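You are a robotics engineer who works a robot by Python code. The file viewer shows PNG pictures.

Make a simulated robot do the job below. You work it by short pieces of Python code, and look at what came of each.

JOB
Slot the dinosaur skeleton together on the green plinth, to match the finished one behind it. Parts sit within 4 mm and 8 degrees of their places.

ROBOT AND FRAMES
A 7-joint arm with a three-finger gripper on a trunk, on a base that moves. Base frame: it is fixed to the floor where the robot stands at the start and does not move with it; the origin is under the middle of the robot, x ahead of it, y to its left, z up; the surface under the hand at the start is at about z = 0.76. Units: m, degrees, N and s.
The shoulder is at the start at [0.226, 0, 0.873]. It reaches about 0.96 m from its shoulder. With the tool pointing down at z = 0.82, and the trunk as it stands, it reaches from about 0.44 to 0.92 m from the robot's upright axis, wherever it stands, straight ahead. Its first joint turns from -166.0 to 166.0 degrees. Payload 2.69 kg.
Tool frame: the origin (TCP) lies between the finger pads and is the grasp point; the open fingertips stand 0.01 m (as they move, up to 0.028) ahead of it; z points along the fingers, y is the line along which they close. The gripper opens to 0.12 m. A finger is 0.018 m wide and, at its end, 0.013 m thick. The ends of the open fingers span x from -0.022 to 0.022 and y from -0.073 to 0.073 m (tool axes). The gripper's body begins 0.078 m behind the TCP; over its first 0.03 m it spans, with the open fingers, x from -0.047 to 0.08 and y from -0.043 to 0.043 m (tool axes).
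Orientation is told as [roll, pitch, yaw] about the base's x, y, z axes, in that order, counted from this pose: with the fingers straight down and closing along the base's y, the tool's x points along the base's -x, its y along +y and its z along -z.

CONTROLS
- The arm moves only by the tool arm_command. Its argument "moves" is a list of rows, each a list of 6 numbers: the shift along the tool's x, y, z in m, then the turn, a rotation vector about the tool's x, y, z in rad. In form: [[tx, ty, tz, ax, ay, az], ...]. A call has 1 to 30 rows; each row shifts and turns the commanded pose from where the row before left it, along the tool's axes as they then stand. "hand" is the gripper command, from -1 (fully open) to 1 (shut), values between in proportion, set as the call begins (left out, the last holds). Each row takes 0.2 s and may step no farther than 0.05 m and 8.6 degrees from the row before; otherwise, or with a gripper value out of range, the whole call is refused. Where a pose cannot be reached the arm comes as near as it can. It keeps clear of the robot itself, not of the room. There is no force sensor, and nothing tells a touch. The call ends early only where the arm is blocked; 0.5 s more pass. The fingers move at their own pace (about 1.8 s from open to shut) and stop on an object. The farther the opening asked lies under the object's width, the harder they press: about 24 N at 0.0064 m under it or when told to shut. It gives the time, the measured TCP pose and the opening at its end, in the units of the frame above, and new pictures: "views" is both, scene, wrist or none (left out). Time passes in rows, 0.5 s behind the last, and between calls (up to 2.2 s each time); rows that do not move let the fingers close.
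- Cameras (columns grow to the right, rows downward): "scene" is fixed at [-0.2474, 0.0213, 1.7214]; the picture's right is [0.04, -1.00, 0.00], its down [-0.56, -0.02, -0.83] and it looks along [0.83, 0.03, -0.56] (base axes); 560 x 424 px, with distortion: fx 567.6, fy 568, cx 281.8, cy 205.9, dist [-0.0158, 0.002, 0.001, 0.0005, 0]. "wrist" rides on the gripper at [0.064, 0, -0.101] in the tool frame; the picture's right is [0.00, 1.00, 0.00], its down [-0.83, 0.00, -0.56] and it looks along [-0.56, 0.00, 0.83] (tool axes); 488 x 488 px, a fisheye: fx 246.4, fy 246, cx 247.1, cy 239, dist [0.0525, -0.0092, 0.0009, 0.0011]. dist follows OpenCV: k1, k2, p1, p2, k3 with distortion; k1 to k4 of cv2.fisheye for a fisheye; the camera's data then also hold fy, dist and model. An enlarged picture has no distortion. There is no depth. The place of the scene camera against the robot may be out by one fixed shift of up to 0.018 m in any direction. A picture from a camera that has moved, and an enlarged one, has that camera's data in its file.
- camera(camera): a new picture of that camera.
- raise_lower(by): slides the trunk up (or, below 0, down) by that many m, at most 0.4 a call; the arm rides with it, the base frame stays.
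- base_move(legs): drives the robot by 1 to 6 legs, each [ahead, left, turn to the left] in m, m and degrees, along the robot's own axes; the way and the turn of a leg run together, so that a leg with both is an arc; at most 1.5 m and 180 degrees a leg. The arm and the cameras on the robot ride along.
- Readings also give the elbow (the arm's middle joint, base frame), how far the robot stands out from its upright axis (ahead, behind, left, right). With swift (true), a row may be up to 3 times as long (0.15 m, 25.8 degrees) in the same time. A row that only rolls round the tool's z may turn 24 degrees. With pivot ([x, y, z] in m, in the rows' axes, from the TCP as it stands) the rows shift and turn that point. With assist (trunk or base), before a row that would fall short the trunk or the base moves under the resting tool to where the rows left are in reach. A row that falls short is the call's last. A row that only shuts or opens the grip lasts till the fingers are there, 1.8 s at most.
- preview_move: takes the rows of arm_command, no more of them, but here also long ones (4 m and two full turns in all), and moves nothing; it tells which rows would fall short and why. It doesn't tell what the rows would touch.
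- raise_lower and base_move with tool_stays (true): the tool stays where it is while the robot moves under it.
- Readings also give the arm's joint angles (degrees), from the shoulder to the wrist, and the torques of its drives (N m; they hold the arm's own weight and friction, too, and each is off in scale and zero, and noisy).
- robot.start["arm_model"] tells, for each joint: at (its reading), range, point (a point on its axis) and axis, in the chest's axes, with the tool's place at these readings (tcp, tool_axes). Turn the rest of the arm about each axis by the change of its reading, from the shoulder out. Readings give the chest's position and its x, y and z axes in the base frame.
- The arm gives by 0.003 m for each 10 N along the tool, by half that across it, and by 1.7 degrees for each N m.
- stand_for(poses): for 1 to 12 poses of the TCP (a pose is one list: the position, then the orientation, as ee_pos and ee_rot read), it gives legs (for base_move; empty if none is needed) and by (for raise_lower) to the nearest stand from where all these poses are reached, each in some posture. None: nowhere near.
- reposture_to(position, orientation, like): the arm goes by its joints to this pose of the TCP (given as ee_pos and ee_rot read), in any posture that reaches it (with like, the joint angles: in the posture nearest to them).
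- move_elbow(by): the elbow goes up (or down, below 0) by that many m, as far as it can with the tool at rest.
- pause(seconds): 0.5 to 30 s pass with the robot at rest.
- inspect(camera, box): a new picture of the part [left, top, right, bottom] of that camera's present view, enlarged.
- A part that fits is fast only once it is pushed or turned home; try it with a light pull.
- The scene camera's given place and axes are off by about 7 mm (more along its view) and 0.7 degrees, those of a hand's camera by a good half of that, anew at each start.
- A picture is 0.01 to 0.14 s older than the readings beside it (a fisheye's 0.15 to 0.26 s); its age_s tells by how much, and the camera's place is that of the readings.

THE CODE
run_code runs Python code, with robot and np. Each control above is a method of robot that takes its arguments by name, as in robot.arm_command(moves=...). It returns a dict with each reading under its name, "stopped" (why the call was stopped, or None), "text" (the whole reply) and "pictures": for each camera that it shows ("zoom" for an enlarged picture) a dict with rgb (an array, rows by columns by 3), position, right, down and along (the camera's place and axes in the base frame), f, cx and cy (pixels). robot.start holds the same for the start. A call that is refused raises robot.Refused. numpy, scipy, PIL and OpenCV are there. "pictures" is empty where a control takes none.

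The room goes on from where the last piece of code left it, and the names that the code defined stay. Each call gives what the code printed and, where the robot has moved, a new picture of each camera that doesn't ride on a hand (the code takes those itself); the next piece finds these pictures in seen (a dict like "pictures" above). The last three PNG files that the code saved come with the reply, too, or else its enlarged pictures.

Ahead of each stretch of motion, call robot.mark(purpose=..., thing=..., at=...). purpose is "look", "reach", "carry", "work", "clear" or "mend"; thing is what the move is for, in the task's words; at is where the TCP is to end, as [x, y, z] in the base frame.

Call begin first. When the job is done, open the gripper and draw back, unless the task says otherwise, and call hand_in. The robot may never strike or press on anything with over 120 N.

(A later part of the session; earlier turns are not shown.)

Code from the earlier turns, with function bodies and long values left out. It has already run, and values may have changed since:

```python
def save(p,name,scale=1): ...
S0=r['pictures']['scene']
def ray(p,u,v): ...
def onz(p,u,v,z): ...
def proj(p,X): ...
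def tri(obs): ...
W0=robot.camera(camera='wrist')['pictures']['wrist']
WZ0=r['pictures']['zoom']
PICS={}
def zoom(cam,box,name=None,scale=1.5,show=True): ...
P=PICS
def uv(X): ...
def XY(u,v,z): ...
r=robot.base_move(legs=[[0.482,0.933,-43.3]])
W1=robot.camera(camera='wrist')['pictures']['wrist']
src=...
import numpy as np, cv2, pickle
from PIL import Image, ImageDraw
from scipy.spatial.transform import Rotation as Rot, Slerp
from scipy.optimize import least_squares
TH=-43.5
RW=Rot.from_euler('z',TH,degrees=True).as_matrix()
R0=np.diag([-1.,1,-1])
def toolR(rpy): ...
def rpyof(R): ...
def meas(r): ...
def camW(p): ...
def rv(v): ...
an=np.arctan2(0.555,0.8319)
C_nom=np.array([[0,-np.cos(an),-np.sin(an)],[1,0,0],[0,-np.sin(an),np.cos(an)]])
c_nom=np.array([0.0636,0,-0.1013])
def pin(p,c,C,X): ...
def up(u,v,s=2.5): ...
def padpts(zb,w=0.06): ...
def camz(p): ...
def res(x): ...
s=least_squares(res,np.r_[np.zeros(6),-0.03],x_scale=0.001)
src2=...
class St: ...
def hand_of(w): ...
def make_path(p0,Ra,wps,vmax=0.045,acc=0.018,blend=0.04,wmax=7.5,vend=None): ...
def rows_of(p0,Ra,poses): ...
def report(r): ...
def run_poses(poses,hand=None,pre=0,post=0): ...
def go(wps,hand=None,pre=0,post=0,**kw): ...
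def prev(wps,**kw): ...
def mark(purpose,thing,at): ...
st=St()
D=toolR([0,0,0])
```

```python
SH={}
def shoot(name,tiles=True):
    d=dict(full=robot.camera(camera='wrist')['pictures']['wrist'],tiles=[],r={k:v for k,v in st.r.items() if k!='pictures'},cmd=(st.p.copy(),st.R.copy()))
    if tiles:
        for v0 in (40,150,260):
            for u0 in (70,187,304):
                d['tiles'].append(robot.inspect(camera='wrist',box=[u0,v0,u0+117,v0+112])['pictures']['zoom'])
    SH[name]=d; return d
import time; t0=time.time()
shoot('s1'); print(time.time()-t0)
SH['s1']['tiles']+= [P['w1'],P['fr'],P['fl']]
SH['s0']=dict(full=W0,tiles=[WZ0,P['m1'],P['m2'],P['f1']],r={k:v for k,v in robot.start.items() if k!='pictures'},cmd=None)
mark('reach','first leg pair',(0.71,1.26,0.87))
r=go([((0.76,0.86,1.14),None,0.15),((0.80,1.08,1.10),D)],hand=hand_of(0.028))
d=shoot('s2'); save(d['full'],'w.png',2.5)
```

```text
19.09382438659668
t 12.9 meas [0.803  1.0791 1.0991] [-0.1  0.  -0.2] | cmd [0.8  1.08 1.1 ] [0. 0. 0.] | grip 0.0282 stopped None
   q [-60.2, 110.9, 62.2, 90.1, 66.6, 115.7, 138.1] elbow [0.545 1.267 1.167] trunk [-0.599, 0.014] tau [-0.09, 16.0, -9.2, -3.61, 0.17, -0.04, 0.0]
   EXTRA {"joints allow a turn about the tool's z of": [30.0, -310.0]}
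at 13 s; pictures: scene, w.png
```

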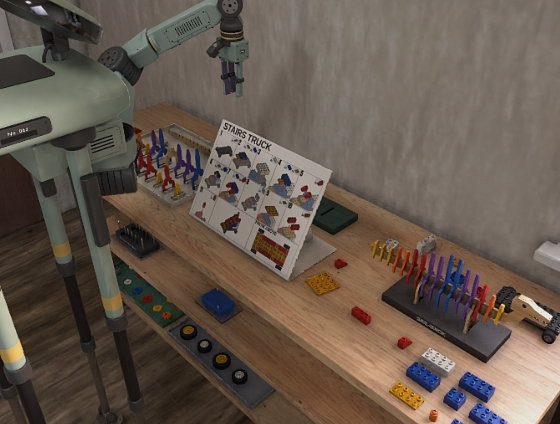

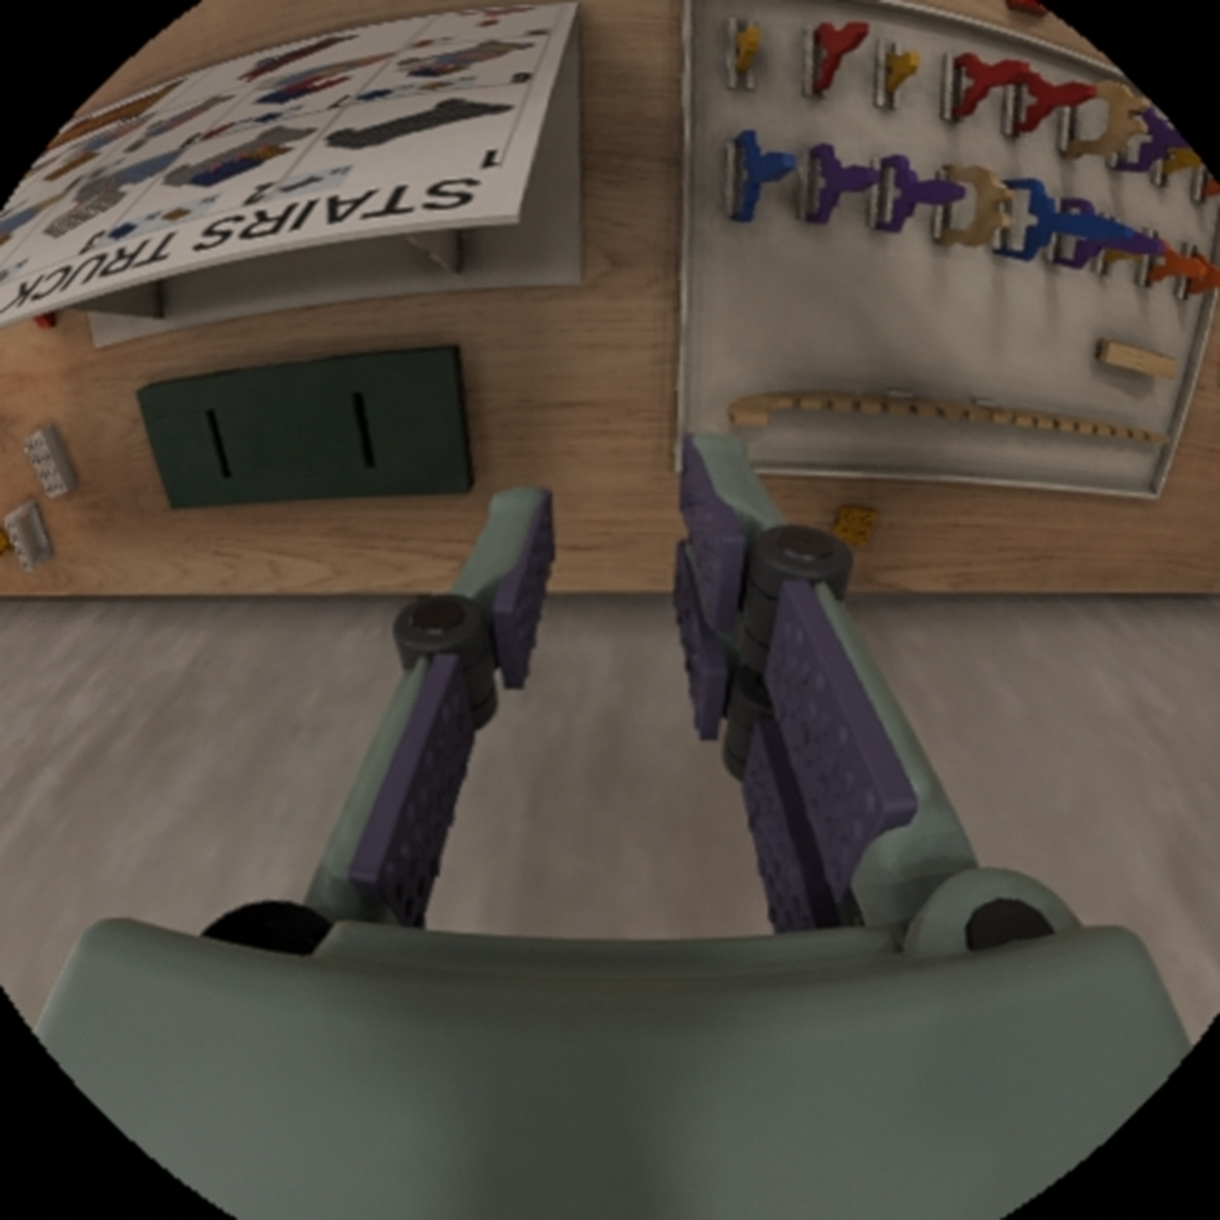

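```python
am=robot.start['arm_model']
AT=np.array(am['at']); PT=np.array(am['point']); AX=np.array(am['axis']); AX/=np.linalg.norm(AX,axis=1)[:,None]; RG=np.array(am['range'])
def fk(q,chest=None):
    R=np.eye(3); t=np.zeros(3); pts=[]
    for i in range(7):
        pts.append(R@PT[i]+t)
        Ri=rv(AX[i]*np.radians(q[i]-AT[i])); ti=PT[i]-Ri@PT[i]
        t=R@ti+t; R=R@Ri
    tcp=R@np.array(am['tcp'])+t; Rt=R@np.array(am['tool_axes']).T
    cp,cR=chest or CH
    return cR@tcp+cp,cR@Rt,np.array(pts)@cR.T+cp
def chest_of(r): return RW.T@np.array(r['chest position']),RW.T@np.array(r['chest axes']).T
CH=chest_of(r); print(CH)
t,R,pts=fk(r['joint angles']); print(t,rpyof(R)); print(pts)
def ik_family(p,R,q0,sweep=np.arange(-100,101,10)):
    out=[]
    for j3 in sweep:
        def f(q):
            t,Rt,_=fk(q); return np.r_[(t-p)*10,Rot.from_matrix(Rt@R.T).as_rotvec(),(q[2]-j3)*0.01]
        az=-np.degrees(np.arctan2(p[1]-1.0,p[0]-0.345))
        g=np.array([az-0.6*j3,110,j3,80,j3*0.9,100,q0]); s=least_squares(f,g)
        q=s.x; q[6]=(q[6]+180)%360-180
        if s.cost<1e-6 and np.all(q[:6]>=RG[:6,0]) and np.all(q[:6]<=RG[:6,1]+0.5): out.append((q,fk(q)[2][3]))
    return out
for name,p in dict(YR=(0.61,1.11,0.82),YRup=(0.61,1.11,1.0),BR=(0.71,1.11,0.92),BRup=(0.71,1.11,1.05),leg=(0.71,1.26,0.86),OL=(0.61,1.51,0.83),OLup=(0.61,1.51,0.97),OL2=(0.71,1.51,0.83),pl1=(0.865,0.73,0.87),pl2=(0.865,1.03,0.91),pl3=(0.865,0.82,1.02),sk=(0.865,0.62,0.95)).items():
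    fam=ik_family(np.array(p),D,100,np.arange(-90,91,15))
    print(name,p)
    for q,e in fam: print('    ',q.round(0),e.round(2))
```

```text
(array([0.2467, 1.0067, 1.0226]), array([[ 0.9996,  0.0276, -0.0001],
       [-0.0276,  0.9996, -0.0001],
       [ 0.0001,  0.    ,  1.    ]]))
[0.8032 1.0802 1.1003] [-0.0561 -0.0634 -0.2414]
[[0.3467 1.0039 1.1226]
 [0.3467 1.0039 1.0226]
 [0.3992 1.0901 1.0611]
 [0.5453 1.2697 1.1664]
 [0.6394 1.2283 1.2292]
 [0.8029 1.0803 1.3357]
 [0.803  1.0803 1.2657]]
YR (0.61, 1.11, 0.82)
     [ 50. 112. -90. 145. -77.  72. -89.] [0.58 0.76 1.16]
     [-97. 112.  90. 145.  77.  72. 133.] [0.35 1.34 1.16]
YRup (0.61, 1.11, 1.0)
     [-106.  121.   60.  132.   48.   88.  144.] [0.3  1.3  1.22]
BR (0.71, 1.11, 0.92)
     [  47.  103.  -75.  124.  -71.   95. -102.] [0.6  0.77 1.11]
     [-82. 103.  75. 124.  71.  95. 134.] [0.44 1.34 1.11]
BRup (0.71, 1.11, 1.05)
     [  43.  108.  -60.  112.  -60.  109. -103.] [0.61 0.79 1.15]
     [-79. 108.  60. 112.  60. 109. 135.] [0.45 1.32 1.15]
leg (0.71, 1.26, 0.86)
     [ 22. 107. -90. 114. -74.  83. -90.] [0.68 0.9  1.13]
     [ 19.  84. -75. 114. -89. 106. -87.] [0.7  0.91 1.  ]
     [-92.  84.  75. 114.  89. 106. 157.] [0.38 1.36 1.  ]
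     [-95. 107.  90. 114.  74.  83. 160.] [0.36 1.35 1.13]
OL (0.61, 1.51, 0.83)
     [-21.  96. -90.  87. -84.  90. -74.] [0.67 1.15 1.06]
     [-22.  82. -75.  87. -99. 104. -75.] [0.67 1.16 0.98]
     [-106.   82.   75.   87.   99.  104. -160.] [0.29 1.36 0.98]
     [-108.   96.   90.   87.   84.   90. -161.] [0.28 1.36 1.06]
OLup (0.61, 1.51, 0.97)
     [-22. 113. -90.  79. -67.  94. -79.] [0.64 1.15 1.17]
     [-24. 101. -75.  79. -82. 107. -76.] [0.66 1.17 1.1 ]
     [-104.  101.   75.   79.   82.  107. -159.] [0.3  1.35 1.1 ]
     [-106.  113.   90.   79.   67.   94. -156.] [0.3  1.33 1.17]
OL2 (0.71, 1.51, 0.83)
     [-20.  95. -90.  72. -85.  92. -90.] [0.68 1.15 1.05]
     [ -21.   84.  -75.   72. -100.  102.  -90.] [0.67 1.16 0.99]
     [ -25.   75.  -60.   72. -116.  112.  -94.] [0.66 1.17 0.94]
     [ -87.   75.   60.   72.  116.  112. -158.] [0.41 1.35 0.94]
     [ -91.   84.   75.   72.  100.  102. -161.] [0.39 1.36 0.99]
     [ -92.   95.   90.   72.   85.   92. -162.] [0.38 1.36 1.05]
pl1 (0.865, 0.73, 0.87)
     [  67.  101.  -90.   81.  -79.   92. -168.] [0.51 0.69 1.09]
     [  66.   88.  -75.   81.  -95.  104. -167.] [0.52 0.68 1.02]
     [-13.  88.  75.  81.  95. 104. 111.] [0.71 1.04 1.02]
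     [-15. 101.  90.  81.  79.  92. 112.] [0.7  1.05 1.09]
pl2 (0.865, 1.03, 0.91)
     [  45.  110.  -90.   96.  -70.   88. -131.] [0.6  0.78 1.15]
     [  43.   93.  -75.   96.  -85.  105. -128.] [0.63 0.78 1.05]
     [-52.  93.  75.  96.  85. 105. 133.] [0.6  1.26 1.05]
     [-54. 110.  90.  96.  70.  88. 137.] [0.58 1.25 1.15]
pl3 (0.865, 0.82, 1.02)
     [  62.  121.  -90.   80.  -60.   95. -162.] [0.52 0.74 1.21]
     [  60.  108.  -75.   80.  -75.  107. -157.] [0.54 0.72 1.14]
     [-24. 108.  75.  80.  75. 107. 118.] [0.67 1.1  1.14]
     [-26. 121.  90.  80.  60.  95. 123.] [0.64 1.1  1.21]
sk (0.865, 0.62, 0.95)
     [ 65. 106. -90.  57. -76.  99. 172.] [0.52 0.7  1.12]
     [ 64.  98. -75.  57. -91. 107. 173.] [0.53 0.7  1.08]
     [  60.   90.  -60.   57. -107.  115.  172.] [0.54 0.7  1.04]
     [ 10.  90.  60.  57. 107. 115. 115.] [0.69 0.9  1.04]
     [  6.  98.  75.  57.  91. 107. 114.] [0.69 0.92 1.08]
     [  5. 106.  90.  57.  76.  99. 115.] [0.69 0.93 1.12]
at 13 s; pictures: none, as the robot has not moved
```

```python
def wz(sn,box,name,scale=2.5,show=True,gain=1.0):
    p=robot.inspect(camera='wrist',box=[float(b) for b in box])['pictures']['zoom']; PICS[name]=p; SH[sn]['tiles'].append(p); p['shot']=sn
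    if show: view(p,name,scale,gain)
    return p
def view(p,name,scale=2.5,gain=1.0,marks=None):
    a=p['rgb'].astype(float)/255
    if gain!=1: a=a**(1/gain)
    im=Image.fromarray((a*255).astype(np.uint8)); im=im.resize((int(im.width*scale),int(im.height*scale)),Image.BICUBIC)
    im.save(name+'.png')
wz('s2',[45,110,200,225],'a1',gain=1.6)
wz('s2',[270,0,400,110],'a2',gain=1.3)
wz('s2',[360,25,488,135],'a3',gain=1.3)
wz('s2',[280,130,400,215],'a4',show=False)
wz('s2',[380,120,480,210],'a5',show=False)
a=zoom('scene',[228,0,322,110],'gs2',show=False); a=zoom('scene',[190,30,284,100],'gs3',show=False)
```

```text
at 13 s; pictures: a1.png, a2.png, a3.png
```

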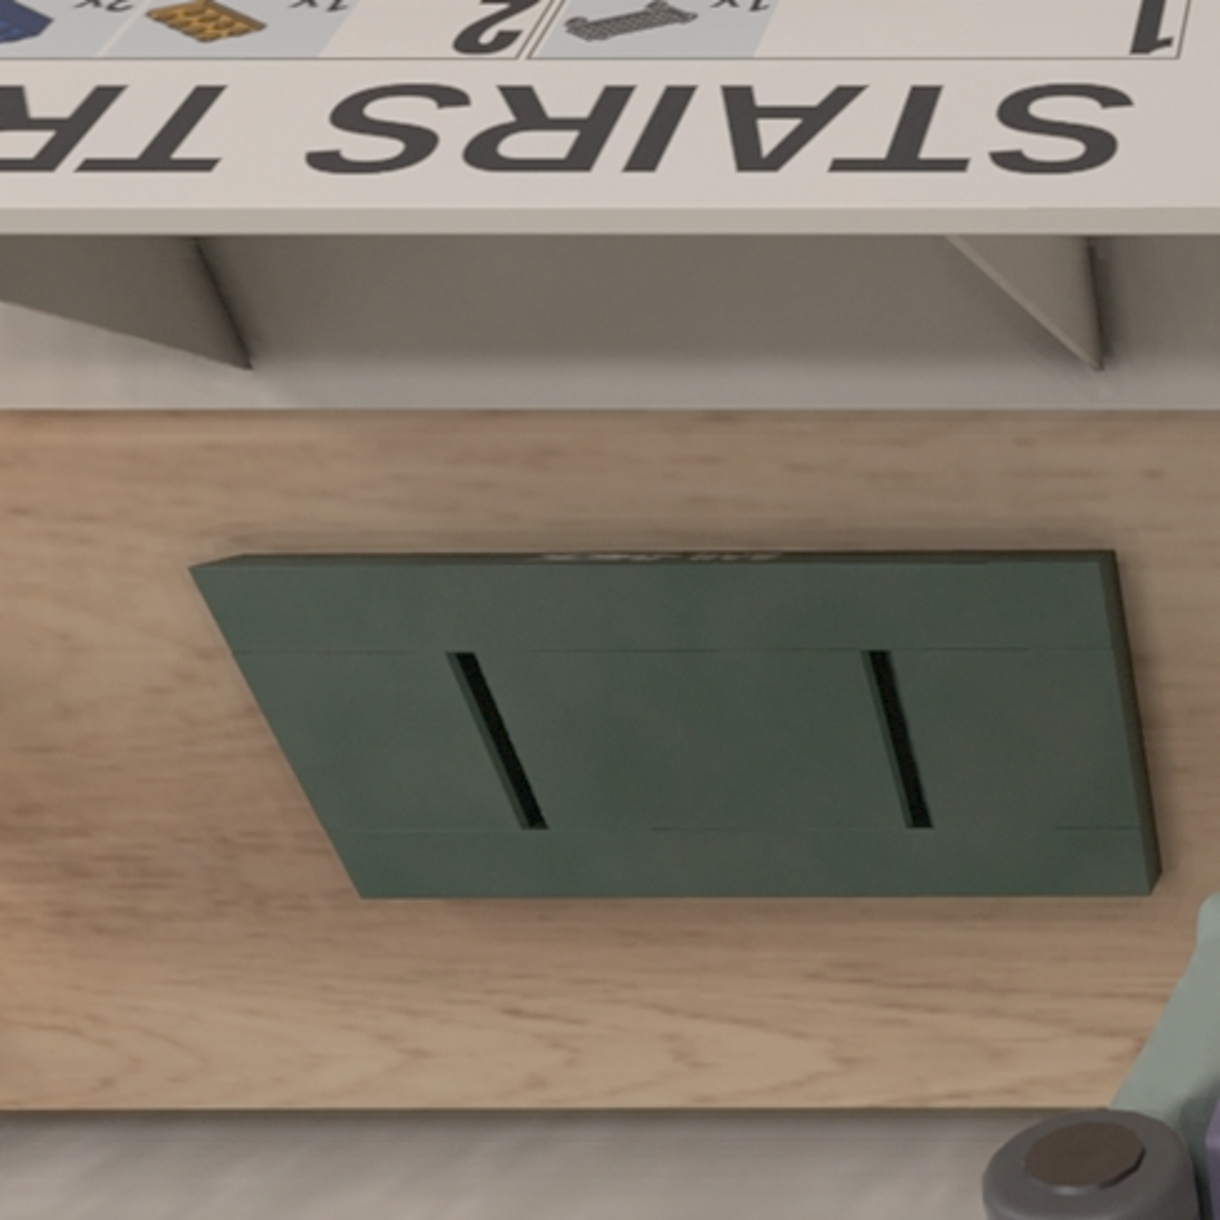

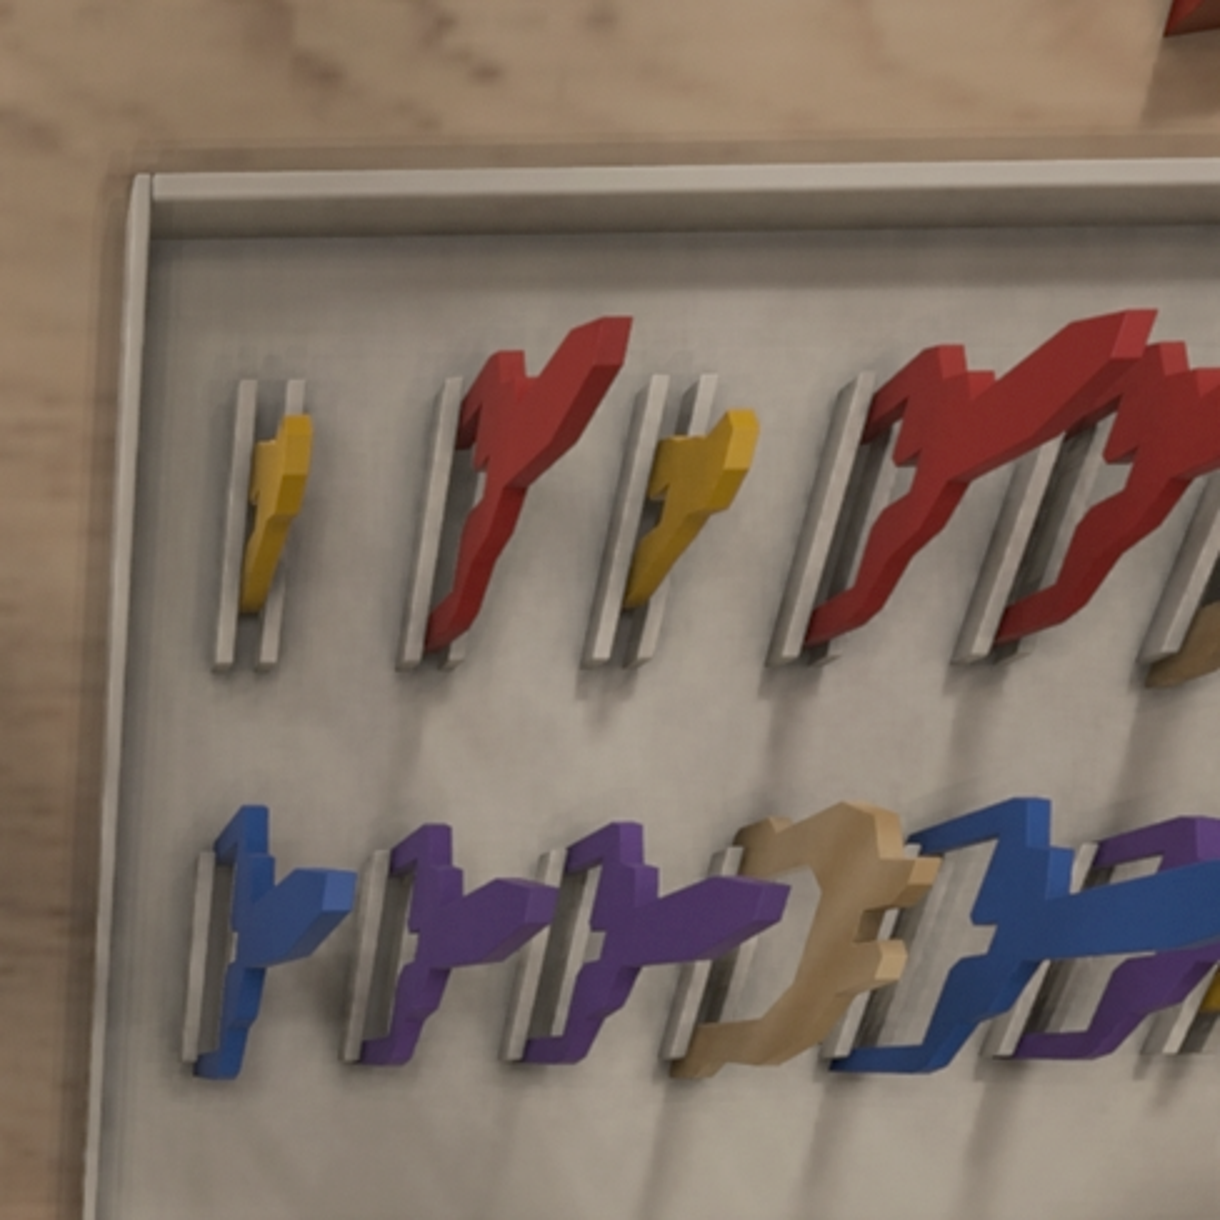

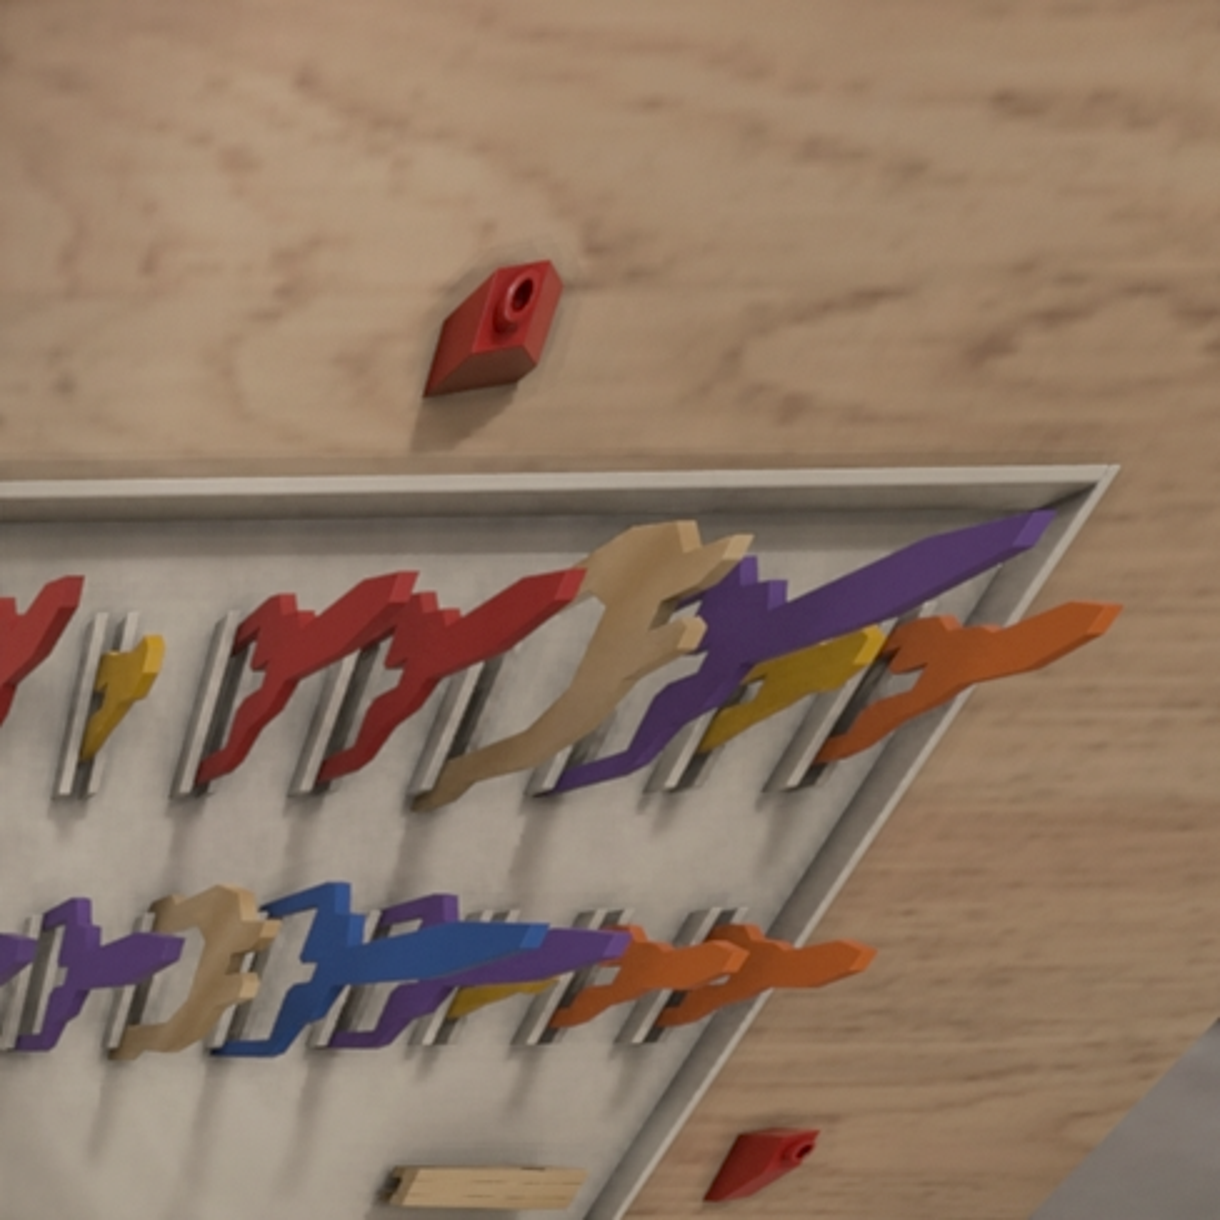

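```python
src3=r'''
from scipy.sparse import lil_matrix
def tool0(sn):
    d=SH[sn]; t,R=meas(d['r']); c,C=camW(d['full'])
    R2=C@C_nom.T; t2=c-R2@c_nom
    Rm=R@rv(0.5*Rot.from_matrix(R.T@R2).as_rotvec())
    return 0.5*(t+(c-Rm@c_nom)),Rm
CAL=dict(w=np.zeros(6),s=np.zeros(6),shots={})
SC0=camW(S0)
def toolT(sn,cal=None):
    cal=cal or CAL
    if sn not in T0: T0[sn]=tool0(sn)
    t,R=T0[sn]; d=cal['shots'].get(sn)
    if d is None: return t,R
    return t+d[:3],rv(d[3:])@R
def mount(cal=None):
    cal=cal or CAL; return c_nom+cal['w'][:3],rv(cal['w'][3:])@C_nom
def camT(sn,cal=None):
    cal=cal or CAL
    if sn=='scene': return SC0[0]+cal['s'][:3],rv(cal['s'][3:])@SC0[1]
    t,R=toolT(sn,cal); c,C=mount(cal); return t+R@c,R@C
def cdir(p,u,v):
    q=dict(p); q.update(position=np.zeros(3),right=[1,0,0],down=[0,1,0],along=[0,0,1]); return ray(q,u,v)[1]
def shot_of(p): return p.get('shot','scene')
def cpic(p,cal=None):
    c,C=camT(shot_of(p),cal); q=dict(p); q.update(position=c,right=C[:,0],down=C[:,1],along=C[:,2]); return q
def rayW(n,u,v,s=2.5): return ray(cpic(P[n]),*up(u,v,s))
def hit(n,u,v,axis,val,s=2.5):
    o,d=rayW(n,u,v,s); return o+d*(val-o[axis])/d[axis]
def pj(n,X,s=2.5): return (proj(cpic(P[n]),X)+0.5)*s-0.5
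def triW(obs,s=2.5): return tri([(cpic(P[o[0]]),*up(o[1],o[2],o[3] if len(o)>3 else s)) for o in obs])
def add(name,*obs,sig=0.7):
    for o in obs:
        p=P[o[0]]; u,v=up(o[1],o[2],o[3] if len(o)>3 else 2.5)
        OBS.setdefault(name,[]).append((shot_of(p),cdir(p,u,v),sig/p['f']))
def basis(d):
    a=np.cross(d,[0,1,0.01]); a/=np.linalg.norm(a); return np.stack([a,np.cross(d,a)])
def BA(verbose=True,free=None):
    names=[k for k in OBS if len({o[0] for o in OBS[k]})>1]
    shots=sorted({o[0] for k in names for o in OBS[k]}-{'scene'})
    cams=['scene']+shots; ci={c:i for i,c in enumerate(cams)}
    X0=[]
    for k in names:
        A=np.zeros((3,3)); b=np.zeros(3)
        for sn,d,_ in OBS[k]:
            c,C=camT(sn); w=C@d; M=np.eye(3)-np.outer(w,w); A+=M; b+=M@c
        X0.append(np.linalg.solve(A,b))
    pi=np.array([i for i,k in enumerate(names) for o in OBS[k]]); cj=np.array([ci[o[0]] for k in names for o in OBS[k]])
    Bs=np.array([basis(o[1])/o[2] for k in names for o in OBS[k]])
    ns=len(shots); off=12+6*ns
    x0=np.r_[CAL['w'],CAL['s'],np.concatenate([CAL['shots'].get(s,np.zeros(6)) for s in shots]),np.ravel(X0)]
    pri=np.r_[[0.004]*3,[0.007]*3,[0.015]*3,[0.012]*3,np.tile([0.0005]*3+[0.0014]*3,ns)]
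    tb=np.array([basis(o[1])/o[2] for o in TOBS]); tX=np.array([o[0] for o in TOBS])
    flat=np.array([i for i,k in enumerate(names) if k.startswith('tab')],int)
    def un(x): return dict(w=x[:6],s=x[6:12],shots={s:x[12+6*i:18+6*i] for i,s in enumerate(shots)})
    def f(x):
        cal=un(x); T=[camT(c,cal) for c in cams]; cs=np.array([t[0] for t in T]); Cs=np.array([t[1] for t in T])
        X=x[off:-1].reshape(-1,3); Y=np.einsum('nij,ni->nj',Cs[cj],X[pi]-cs[cj]); Y/=np.linalg.norm(Y,axis=1)[:,None]
        e=np.einsum('nkj,nj->nk',Bs,Y); n=np.linalg.norm(e,axis=1)[:,None]; e=e/np.sqrt(np.sqrt(1+(n/2.5)**2))
        c,C=mount(cal); Z=(tX-c)@C; Z/=np.linalg.norm(Z,axis=1)[:,None]
        return np.r_[e.ravel(),x[:off]/pri,np.einsum('nkj,nj->nk',tb,Z).ravel(),(X[flat,2]-x[-1])/0.0003,(x[-1]-0.76)/0.01]
    x0=np.r_[x0,CAL.get('zt',0.76)]
    m=len(f(x0)); J=lil_matrix((m,len(x0)),dtype=int)
    for k in range(len(pi)):
        cols=list(range(off+3*pi[k],off+3*pi[k]+3))+(list(range(6,12)) if cj[k]==0 else list(range(6))+list(range(6+6*cj[k],12+6*cj[k])))
        J[2*k,cols]=1; J[2*k+1,cols]=1
    b=2*len(pi)
    for k in range(off): J[b+k,k]=1
    b+=off; J[b:b+2*len(tX),:6]=1; b+=2*len(tX)
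    for k,i in enumerate(flat): J[b+k,off+3*i+2]=1
    J[b:,-1]=1
    from scipy.optimize._numdiff import approx_derivative,group_columns
    import scipy.sparse as sp, scipy.sparse.linalg as sla
    J=J.tocsr(); g=group_columns(J); x=x0.copy()
    for it in range(15):
        r0=f(x); Jm=approx_derivative(f,x,method='2-point',abs_step=1e-7,sparsity=(J,g),f0=r0)
        H=(Jm.T@Jm).tocsc(); dx=-sla.spsolve(H+sp.identity(len(x))*1e-2,Jm.T@r0); x=x+dx
        if np.abs(dx[:off]).max()<3e-6: break
    cal=un(x); CAL['w']=cal['w'].copy(); CAL['s']=cal['s'].copy(); CAL['shots'].update({k:v.copy() for k,v in cal['shots'].items()}); CAL['zt']=x[-1]
    X=x[off:-1].reshape(-1,3); PTS.update({k:X[i] for i,k in enumerate(names)})
    e=np.linalg.norm(f(x)[:2*len(pi)].reshape(-1,2),axis=1)
    lu=sla.splu(H); sd=np.sqrt([lu.solve(np.eye(1,len(x),k)[0])[k] for k in list(range(12))+[len(x)-1]])
    print('BA n',len(names),'obs',len(pi),'rms',np.sqrt(np.mean(e**2)).round(2),'zt',x[-1].round(4),'+-',sd[-1].round(4))
    print(' mount',(x[:3]*1000).round(2),np.degrees(x[3:6]).round(2),'sd',(sd[:3]*1000).round(2),np.degrees(sd[3:6]).round(2))
    print(' scene',(x[6:9]*1000).round(1),np.degrees(x[9:12]).round(2))
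    ERR.clear()
    for i,k in enumerate(names): ERR[k]=e[pi==i].max()
    if verbose:
        for s in shots: print('  ',s,(cal['shots'][s][:3]*1000).round(2),np.degrees(cal['shots'][s][3:]).round(2))
        for i,k in enumerate(names):
            if not k.startswith(('tab','sift')): print('  ',k,X[i].round(4),e[pi==i].round(1))
'''
T0={}; OBS={}; PTS={}; ERR={}
exec(src3)
for sn,d in SH.items():
    d['full']['shot']=sn; P[sn]=d['full']
    for p in d['tiles']: p['shot']=sn
# tool-fixed points (pad tip corners), loosely weighted
TOBS=[(np.array(X),cdir(P[n],*up(*px)),6/P[n]['f']) for n,X,px in padpts(-0.037) if X[2]>0]
add('b0',('t2',1022,128),('a2',340,891)); add('b1',('t2',889,144),('a2',543,904)); add('b2',('t2',750,67),('a2',772,902))
add('f1',('t2',564,382),('a2',616,340)); add('f0',('t2',729,654),('a2',297,446)); add('f2',('t2',459,484),('a2',740,441))
add('f3',('t2',296,220),('a2',1136,335),('a3',402,586)); add('f4',('t2',170,145),('t1',835,556),('a3',568,583))
add('f6',('t1',536,270),('a3',1035,528)); add('f8',('t1',309,339),('a3',1103,616)); add('f7',('t1',457,507),('a3',868,646))
add('b4',('t1',1193,190),('a3',533,936)); add('b5',('t1',1058,216),('a3',616,943)); add('b7',('t1',813,286),('a3',735,958)); add('b8',('t1',678,209),('a3',862,957))
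add('trFR',('t2',640,956),('a2',134,174)); add('trFL',('t1',37,604),('a3',1120,465))
add('gFRt',('n4',795,885),('a1',190,567)); add('tab_gFRb',('n4',793,976),('a1',245,554)); add('gBRt',('n4',1165,660),('a1',361,898))
add('s1nr',('n4',625,687),('a1',446,652)); add('s1nl',('n4',585,667),('a1',473,652)); add('s1fr',('n4',820,572),('a1',524,829)); add('s1fl',('n4',785,553),('a1',549,829))
add('cardTL',('gs',95,744),('s2',519,213))
add('m_blueT',('n2',483,47),('m2',315,748,2),('w1',524,716)); add('m_blueH',('n2',617,111),('m2',233,708,2),('w1',473,716))
add('m_purT2',('n1',1012,304),('m2',463,745,2),('w1',662,688),('fl',215,414)); add('m_purT1',('n2',334,69),('m2',392,712,2),('w1',609,692),('fl',102,419))
add('m_redT2',('n1',751,268),('m2',590,743,2),('fl',488,361)); add('m_redT1',('n1',872,328),('m2',525,711,2),('fl',379,367))
add('m_purH2',('n2',729,266),('m2',152,587,2),('w1',455,697)); add('m_purH1',('n2',866,336),('m2',64,540,2),('w1',402,698))
add('m_redH',('n3',282,194),('m1',818,684,2),('w1',385,680)); add('m_orH',('n3',401,354),('m1',736,557,2),('w1',371,662)); add('m_yeH',('n3',528,495),('m1',652,450,2),('w1',349,648))
add('m_ye16',('n1',165,137),('m2',838,768,2),('fl',1084,240)); 
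add('mFLt',('n5',61,257),('m2',768,303,2),('w1',976,438)); add('tab_mFLb',('n5',52,319),('m2',755,252,2),('w1',990,429))
add('mFRt',('n5',1086,871),('w1',436,456)); add('tab_mFRb',('n5',1064,936),('WZ0',466,130,2),('w1',470,443))
add('m_eye',('n3',852,510),('m1',390,429,2),('w1',163,672))
BA()
```

```text
BA n 42 obs 104 rms 4.99 zt 0.7668 +- 0.0016
 mount [0.85 0.8  3.8 ] [ 0.23 -0.13 -0.15] sd [0.79 0.7  0.95] [0.16 0.21 0.12]
 scene [21.3 30.7 -7.6] [ 0.4  -0.1   0.38]
   s0 [-0.19 -0.08 -0.22] [-0.03  0.03  0.02]
   s1 [ 0.38 -0.02  0.12] [ 0.03 -0.06 -0.  ]
   s2 [-0.21  0.06  0.09] [-0.04  0.02 -0.01]
   b0 [0.7039 1.1527 0.9082] [4.2 0.2]
   b1 [0.7035 1.2003 0.8864] [4.4 0.2]
   b2 [0.7031 1.2476 0.8861] [5.1 0. ]
   f1 [0.6209 1.2005 0.8617] [5.3 0.1]
   f0 [0.6206 1.1519 0.8194] [4.6 0.4]
   f2 [0.62   1.2466 0.8191] [5.  0.4]
   f3 [0.6201 1.2959 0.8608] [6.  0.4 0.7]
   f4 [0.6191 1.3431 0.8604] [6.  6.5 0.2]
   f6 [0.6184 1.4402 0.8829] [6.7 0.3]
   f8 [0.6168 1.536  0.8338] [7.  0.2]
   f7 [0.6174 1.4869 0.8159] [6.7 0.3]
   b4 [0.7026 1.3428 0.9065] [6.  0.1]
   b5 [0.7016 1.3909 0.8842] [6.3 0.1]
   b7 [0.7004 1.4873 0.8351] [6.4 0.4]
   b8 [0.6999 1.5362 0.8342] [6.7 0.2]
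   trFR [0.5712 1.117  0.7853] [5.3 0.1]
   trFL [0.5666 1.5719 0.7804] [6.8 0.6]
   gFRt [0.8157 0.6955 0.7876] [1.  0.1]
   gBRt [0.923  0.695  0.7873] [1.  0.1]
   s1nr [0.8406 0.7614 0.7879] [1.2 0.7]
   s1nl [0.8397 0.7709 0.7885] [0.8 0.4]
   s1fr [0.8979 0.7619 0.7875] [1.1 0.5]
   s1fl [0.8976 0.7708 0.788 ] [1.  0.3]
   cardTL [0.7333 1.0545 1.0299] [0.7 0.2]
   m_blueT [0.7557 0.3034 0.9456] [8.7 7.  0.2]
   m_blueH [0.756  0.2823 0.9461] [8.4 7.5 0.7]
   m_purT2 [0.7557 0.3469 0.9281] [8.7 6.3 0.8 0.1]
   m_purT1 [0.7558 0.3254 0.9292] [8.5 6.6 0.2 0.1]
   m_redT2 [0.7553 0.3904 0.9107] [8.6 5.6 0.1]
   m_redT1 [0.7556 0.3687 0.9117] [8.5 6.1 0.1]
   m_purH2 [0.7567 0.2603 0.9297] [8.8 7.6 0.1]
   m_purH1 [0.7565 0.2384 0.9301] [8.9 7.9 0.1]
   m_redH [0.7565 0.2167 0.9147] [8.7 8.6 0.4]
   m_orH [0.7567 0.1952 0.8988] [8.7 8.7 0.4]
   m_yeH [0.7567 0.1734 0.887 ] [8.6 8.7 0. ]
   m_ye16 [0.7507 0.5008 0.8828] [5.4 7.8 5.6]
   mFLt [0.7007 0.433  0.7861] [6.  6.6 1.1]
   mFRt [0.7011 0.1626 0.7922] [0.9 0. ]
   m_eye [0.7487 0.1301 0.9191] [8.7 9.5 0.2]
at 13 s; pictures: none, as the robot has not moved
```

```python
src3=src3.replace("pri=np.r_[[0.004]*3,[0.007]*3,[0.015]*3,[0.012]*3,np.tile([0.0005]*3+[0.0014]*3,ns)]",
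"pri=np.r_[[0.004]*3,[0.007]*3,[0.05,0.05,0.015],[0.012,0.012,0.04],np.concatenate([[0.04,0.04,0.001,0.002,0.002,0.04] if s=='s0' else [0.0005]*3+[0.0014]*3 for s in shots])]").replace("range(15)","range(40)")
exec(src3)
BA()
```

```text
BA n 42 obs 104 rms 2.52 zt 0.7557 +- 0.0024
 mount [0.26 1.13 3.43] [0.23 0.19 0.21] sd [0.79 0.74 0.96] [0.18 0.23 0.21]
 scene [-4.  15.5  2. ] [ 0.2  -0.09  0.03]
   s0 [-1.9   4.56 -0.31] [-0.03  0.03  0.23]
   s1 [ 0.11 -0.03 -0.01] [ 0.03 -0.02 -0.02]
   s2 [-0.11  0.03  0.1 ] [-0.04  0.01  0.  ]
   b0 [0.702  1.1562 0.8976] [0.5 0.6]
   b1 [0.7019 1.2055 0.8752] [0.  0.1]
   b2 [0.7017 1.2545 0.8753] [0.3 0.4]
   f1 [0.6165 1.2056 0.8517] [0.1 0.2]
   f0 [0.616  1.1551 0.8082] [0.4 0.6]
   f2 [0.6161 1.2527 0.808 ] [0.5 0.9]
   f3 [0.6163 1.3041 0.8514] [0.4 0.5 0.9]
   f4 [0.6158 1.3524 0.8514] [0.2 0.3 0.5]
   f6 [0.6163 1.4512 0.8754] [0.1 0.3]
   f8 [0.6152 1.5489 0.8258] [0. 0.]
   f7 [0.6152 1.4989 0.8069] [0.1 0.3]
   b4 [0.702  1.3525 0.8971] [0. 0.]
   b5 [0.7013 1.4017 0.8748] [0. 0.]
   b7 [0.7006 1.4996 0.8252] [0.1 0.4]
   b8 [0.7003 1.5495 0.825 ] [0. 0.]
   trFR [0.5645 1.1197 0.7741] [0.3 0.5]
   trFL [0.564  1.585  0.7715] [0.2 0.8]
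   gFRt [0.8137 0.6855 0.777 ] [0. 0.]
   gBRt [0.9234 0.6847 0.7763] [0.1 0.2]
   s1nr [0.8397 0.7527 0.7768] [0.3 0.6]
   s1nl [0.8388 0.7624 0.7774] [0.3 0.5]
   s1fr [0.8983 0.753  0.7762] [0.1 0.1]
   s1fl [0.8981 0.7621 0.7766] [0.  0.1]
   cardTL [0.7327 1.0535 1.0219] [0.2 0.2]
   m_blueT [0.7525 0.2999 0.9423] [6.2 0.1 0.4]
   m_blueH [0.7536 0.2768 0.9416] [5.1 4.  0.7]
   m_purT2 [0.7527 0.3437 0.9247] [5.8 0.1 0.7 0.5]
   m_purT1 [0.7527 0.322  0.9259] [6.2 0.5 0.1 0.4]
   m_redT2 [0.7523 0.3876 0.9075] [5.7 0.2 0.4]
   m_redT1 [0.7527 0.3656 0.9082] [5.8 0.5 0.5]
   m_purH2 [0.7534 0.2565 0.9264] [6.5 0.5 0.2]
   m_purH1 [0.7531 0.2343 0.9267] [6.5 0.5 0.2]
   m_redH [0.7535 0.2106 0.9098] [5.4 4.7 0.4]
   m_orH [0.7538 0.1884 0.8935] [5.2 5.2 0.4]
   m_yeH [0.7535 0.1667 0.8818] [5.8 5.3 0.1]
   m_ye16 [0.7523 0.4949 0.8714] [1.  3.3 5.3]
   mFLt [0.6991 0.4271 0.7761] [0.3 4.9 1. ]
   mFRt [0.6999 0.1456 0.7771] [0.1 0.2]
   m_eye [0.7454 0.1222 0.9138] [5.3 6.1 0.2]
at 13 s; pictures: none, as the robot has not moved
```

```python
import copy
OBS_all=copy.deepcopy(OBS)
for k in OBS: OBS[k]=[o for o in OBS[k] if o[0]!='s0']
OBS.pop('m_ye16')
BA()
# resection of s0 alone
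ob=[(PTS[k],o) for k in OBS_all if k in OBS and len({q[0] for q in OBS[k]})>1 for o in OBS_all[k] if o[0]=='s0']
def f(x):
    cal=dict(CAL); cal['shots']={'s0':x}; c,C=camT('s0',cal)
    return np.concatenate([basis(o[1])@(C.T@(X-c))/np.linalg.norm(X-c)/o[2] for X,o in ob])
s=least_squares(f,np.zeros(6)); print(s.x[:3]*1000,np.degrees(s.x[3:]),s.fun.reshape(-1,2).round(1))
```

```text
BA n 41 obs 86 rms 0.39 zt 0.7548 +- 0.0027
 mount [0.4  0.64 3.48] [ 0.15  0.11 -0.03] sd [0.87 0.87 0.99] [0.24 0.3  0.22]
 scene [-0.3 10.3 -1.9] [ 0.32 -0.17  0.24]
   s1 [ 0.03 -0.01 -0.02] [ 0.02 -0.   -0.01]
   s2 [-0.03  0.01  0.04] [-0.02  0.01  0.  ]
   b0 [0.7021 1.156  0.8977] [0.4 0.5]
   b1 [0.7018 1.2052 0.8755] [0.1 0.1]
   b2 [0.7014 1.2542 0.8756] [0.2 0.4]
   f1 [0.6165 1.2051 0.8518] [0.1 0.1]
   f0 [0.6162 1.1547 0.8082] [0.4 0.7]
   f2 [0.6159 1.2521 0.8082] [0.5 1. ]
   f3 [0.6159 1.3034 0.8518] [0.4 0.5 0.9]
   f4 [0.6151 1.3517 0.8519] [0.2 0.3 0.5]
   f6 [0.6153 1.4503 0.8761] [0.1 0.2]
   f8 [0.6138 1.5481 0.8268] [0.  0.1]
   f7 [0.614  1.4981 0.8077] [0.1 0.3]
   b4 [0.7013 1.352  0.8977] [0. 0.]
   b5 [0.7003 1.4012 0.8755] [0. 0.]
   b7 [0.6993 1.499  0.8262] [0.1 0.4]
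   b8 [0.6988 1.5488 0.8262] [0.  0.1]
   trFR [0.565  1.1191 0.774 ] [0.3 0.5]
   trFL [0.5626 1.584  0.7725] [0.2 0.7]
   gFRt [0.8158 0.686  0.7762] [0.  0.1]
   gBRt [0.9255 0.6856 0.7757] [0.1 0.3]
   s1nr [0.8415 0.7533 0.7763] [0.3 0.6]
   s1nl [0.8406 0.7629 0.7768] [0.3 0.6]
   s1fr [0.9002 0.7538 0.7757] [0.1 0.1]
   s1fl [0.8999 0.7629 0.7762] [0.  0.1]
   cardTL [0.733  1.0532 1.0218] [0.3 0.3]
   m_blueT [0.7571 0.2962 0.9386] [0.  0.1]
   m_blueH [0.7577 0.2743 0.9387] [0.2 0.8]
   m_purT2 [0.757  0.3406 0.921 ] [0.3 0.9 0.1]
   m_purT1 [0.757  0.3186 0.9217] [0.2 0.1 0.4]
   m_redT2 [0.7566 0.3849 0.9034] [0.2 0.3]
   m_redT1 [0.7568 0.3628 0.904 ] [0.2 0.4]
   m_purH2 [0.7577 0.2525 0.9223] [0. 0.]
   m_purH1 [0.7574 0.2303 0.9227] [0.  0.1]
   m_redH [0.7576 0.2077 0.9067] [0.1 0.4]
   m_orH [0.7577 0.1857 0.8904] [0.1 0.5]
   m_yeH [0.7576 0.1634 0.8782] [0.  0.1]
   mFLt [0.7016 0.4269 0.775 ] [0.5 1.5]
   mFRt [0.703  0.1454 0.776 ] [0.1 0.3]
   m_eye [0.7495 0.1193 0.9109] [0. 0.]
[-1.7377 -1.8354 -0.3793] [-0.1512  0.2491 -0.2084] [[ 0.5 -0.3]
 [ 1.8 -0.1]
 [-0.2 -0.4]
 [-0.   1. ]
 [ 0.2  0.1]
 [-0.5  0.7]
 [-1.  -0.1]
 [-1.5 -0.7]
 [ 0.3 -0.4]
 [-0.  -0.2]
 [ 0.7  0.8]
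 [-0.2 -0.2]
 [-0.1 -0.3]
 [ 0.7 -0.2]
 [-0.4  0.2]]
at 13 s; pictures: none, as the robot has not moved
```

```python
src3=src3.replace("[0.04,0.04,0.001,0.002,0.002,0.04] if s=='s0'","[0.001,0.001,0.0007,0.002,0.002,0.002] if s=='s0'").replace("(n/2.5)**2","(n/(2.5 if it>4 else 200))**2").replace("    m=len(f(x0))","    it=0; m=len(f(x0))").replace("if np.abs(dx[:off]).max()<3e-6","if it>6 and np.abs(dx[:off]).max()<3e-6")
exec(src3)
OBS=copy.deepcopy(OBS_all); OBS['m_ye16']=OBS['m_ye16'][:2]
BA()
def outline(n,pts,y,x0=None):
    X=np.array([hit(n,u,v,1,y) for u,v in pts]); 
    return X
zt=CAL['zt']
# visible (right-hand) faces in the scene pictures
def show_outline(n,tip,pts,label):
    y=PTS[tip][1]-0.003; X=outline(n,pts,y); print(label,np.round((X[:,[0,2]]-[PTS[tip][0],zt])*1000,1).tolist())
show_outline('t2','b1',[(882,152),(908,143),(935,242),(942,376),(977,391),(994,419),(1018,428),(892,405),(869,433),(863,489),(839,521),(837,551),(846,662),(857,658),(862,543),(905,523),(912,503),(912,449),(927,444),(931,479),(947,486),(878,254)],'purple')
show_outline('t2','f1',[(557,390),(581,381),(612,462),(615,552),(642,567),(661,596),(681,602),(694,634),(571,573),(548,609),(543,649),(523,675),(523,713),(545,698),(583,677),(589,662),(589,625),(604,620),(608,652),(620,657),(657,648),(553,483)],'red')
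show_outline('t2','f0',[(722,664),(747,653),(768,676),(765,707),(707,701),(716,725),(712,775),(699,850),(735,826),(741,810),(735,779),(750,773),(752,800),(763,811),(805,797)],'yellow')
```

```text
BA n 42 obs 103 rms 0.46 zt 0.757 +- 0.0015
 mount [0.4  0.76 3.52] [ 0.21  0.1  -0.09] sd [0.73 0.63 0.94] [0.12 0.15 0.11]
 scene [ 3.  13.3 -3.5] [ 0.27 -0.23  0.31]
   s0 [-0.35 -0.09 -0.3 ] [-0.03  0.05 -0.05]
   s1 [0.23 0.03 0.04] [ 0.03 -0.04  0.03]
   s2 [-0.14 -0.01  0.13] [-0.03  0.01 -0.  ]
   b0 [0.702  1.1555 0.8984] [0.4 0.6]
   b1 [0.7017 1.2046 0.8762] [0.1 0.1]
   b2 [0.7012 1.2535 0.8763] [0.3 0.4]
   f1 [0.6166 1.2044 0.8525] [0.1 0.1]
   f0 [0.6164 1.154  0.8091] [0.4 0.7]
   f2 [0.616  1.2512 0.8091] [0.5 1. ]
   f3 [0.6159 1.3025 0.8524] [0.4 0.5 0.9]
   f4 [0.6151 1.3506 0.8524] [0.2 0.3 0.5]
   f6 [0.6152 1.449  0.8765] [0.1 0.2]
   f8 [0.6136 1.5464 0.8273] [0.  0.1]
   f7 [0.6139 1.4966 0.8083] [0.1 0.2]
   b4 [0.701  1.3511 0.8982] [0. 0.]
   b5 [0.7    1.4001 0.876 ] [0.  0.1]
   b7 [0.6989 1.4976 0.8268] [0.1 0.3]
   b8 [0.6984 1.5473 0.8267] [0.  0.1]
   trFR [0.5654 1.1184 0.7751] [0.2 0.4]
   trFL [0.5625 1.5821 0.773 ] [0.2 0.7]
   gFRt [0.8159 0.6868 0.778 ] [0.  0.1]
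   gBRt [0.9253 0.6866 0.7775] [0.1 0.2]
   s1nr [0.8415 0.7539 0.778 ] [0.3 0.6]
   s1nl [0.8406 0.7636 0.7785] [0.3 0.5]
   s1fr [0.9    0.7546 0.7775] [0.1 0.1]
   s1fl [0.8997 0.7636 0.7779] [0.  0.1]
   cardTL [0.7329 1.0533 1.0222] [0.2 0.2]
   m_blueT [0.7571 0.2981 0.9405] [0.3 0.4 0.2]
   m_blueH [0.7575 0.2762 0.9408] [0.9 0.8 0.8]
   m_purT2 [0.7572 0.3423 0.9229] [0.4 0.2 0.9 0. ]
   m_purT1 [0.7572 0.3204 0.9238] [0.6 0.6 0.1 0.2]
   m_redT2 [0.7566 0.3865 0.9055] [0.4 0.4 0.3]
   m_redT1 [0.757  0.3644 0.9061] [0.6 0.6 0.2]
   m_purH2 [0.7584 0.2546 0.924 ] [0.4 0.5 0.3]
   m_purH1 [0.7583 0.2324 0.9242] [0.8 0.8 0.5]
   m_redH [0.758  0.2099 0.9086] [0.2 0.3 0.5]
   m_orH [0.7582 0.188  0.8924] [0.2 0.2 0.5]
   m_yeH [0.7581 0.1659 0.8805] [0.6 0.6 0.1]
   m_ye16 [0.7563 0.4969 0.871 ] [0.7 1.2]
   mFLt [0.702  0.4282 0.7774] [0.4 0.2 1.6]
   mFRt [0.7038 0.1476 0.7785] [0.1 0.3]
   m_eye [0.75   0.1218 0.913 ] [0.3 0.3 0.1]
purple [[-3.9, 119.9], [2.8, 119.6], [7.0, 94.4], [5.3, 62.5], [13.8, 55.4], [17.5, 47.0], [23.4, 42.4], [-8.0, 60.7], [-14.6, 56.4], [-17.6, 43.8], [-24.5, 38.7], [-25.8, 31.8], [-26.6, 4.4], [-23.7, 4.2], [-19.3, 31.1], [-7.9, 31.4], [-5.6, 35.5], [-4.2, 48.3], [-0.3, 47.9], [-0.2, 39.2], [3.7, 35.9], [-7.6, 97.0]]
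red [[-3.7, 96.4], [2.2, 96.2], [7.0, 75.0], [5.0, 54.1], [11.0, 48.0], [14.7, 39.4], [19.3, 35.9], [21.5, 27.1], [-6.0, 53.6], [-12.6, 47.6], [-15.0, 38.9], [-20.5, 34.9], [-21.8, 26.2], [-16.1, 27.4], [-6.4, 28.4], [-4.6, 31.3], [-3.4, 39.9], [0.3, 39.5], [0.3, 31.7], [3.0, 29.3], [12.2, 27.6], [-7.5, 75.8]]
yellow [[-3.6, 52.6], [2.6, 52.6], [6.9, 45.2], [5.3, 38.4], [-8.2, 45.6], [-6.8, 39.2], [-9.2, 28.2], [-14.5, 12.2], [-5.2, 13.9], [-3.3, 17.0], [-3.9, 24.8], [-0.1, 24.7], [-0.4, 18.2], [1.9, 14.5], [12.4, 13.3]]
at 13 s; pictures: none, as the robot has not moved
```

```python
def ol(n,pts,y,x0,label):
    X=np.array([hit(n,u,v,1,y) for u,v in pts]); print(label,np.round((X[:,[0,2]]-[x0,zt])*1000,1).tolist())
ol('t1',[(660,521),(680,515),(695,530),(700,572),(731,562),(727,514),(738,489),(755,482),(773,537),(655,602),(627,645),(616,722),(637,848),(630,878),(640,946),(662,940),(690,884),(665,730),(672,682),(768,647),(798,668)],1.3998-0.003,0.6152,'front leg')
ol('t3',[(408,645),(428,638),(446,657),(451,706),(486,695),(482,636),(497,611),(516,604),(535,676),(405,737),(368,790),(352,876),(436,828),(526,792),(551,815),(412,880)],1.3023-0.003,0.7011,'back leg')
ol('a2',[(916,858),(909,884),(880,952),(876,980),(843,802),(780,818),(737,833),(672,1073),(785,1060),(850,992),(868,910),(861,940),(808,868),(795,985)],1.3023-0.003,0.7011,'back leg wrist')
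view(P['a4'],'a4',gain=1.3); view(P['a5'],'a5',gain=1.3); view(P['gs3'],'gs3')
```

```text
front leg [[-10.2, 89.1], [-5.9, 88.8], [-3.4, 84.7], [-3.8, 75.8], [2.9, 75.5], [3.7, 85.5], [6.8, 89.7], [10.6, 89.8], [12.5, 77.3], [-14.0, 73.2], [-21.2, 66.7], [-26.1, 52.0], [-26.3, 24.6], [-28.8, 19.0], [-29.1, 4.1], [-24.4, 3.5], [-16.6, 12.9], [-16.4, 46.5], [-13.3, 55.8], [7.7, 55.4], [13.3, 48.7]]
back leg [[-10.4, 89.5], [-6.4, 89.4], [-3.5, 84.8], [-3.7, 75.7], [3.2, 75.2], [3.8, 86.0], [7.2, 89.4], [11.0, 89.3], [13.0, 75.1], [-13.1, 73.5], [-21.3, 66.7], [-26.4, 52.5], [-9.4, 55.0], [8.6, 55.0], [12.9, 49.0], [-15.2, 47.5]]
back leg wrist [[-10.9, 89.4], [-6.2, 90.2], [5.9, 88.3], [11.3, 90.5], [-26.5, 52.8], [-27.8, 25.5], [-27.9, 5.0], [27.7, 6.8], [26.2, 64.0], [13.0, 82.0], [-3.0, 78.0], [2.8, 79.3], [-14.9, 46.4], [9.9, 57.5]]
at 13 s; pictures: a4.png, a5.png, gs3.png
```

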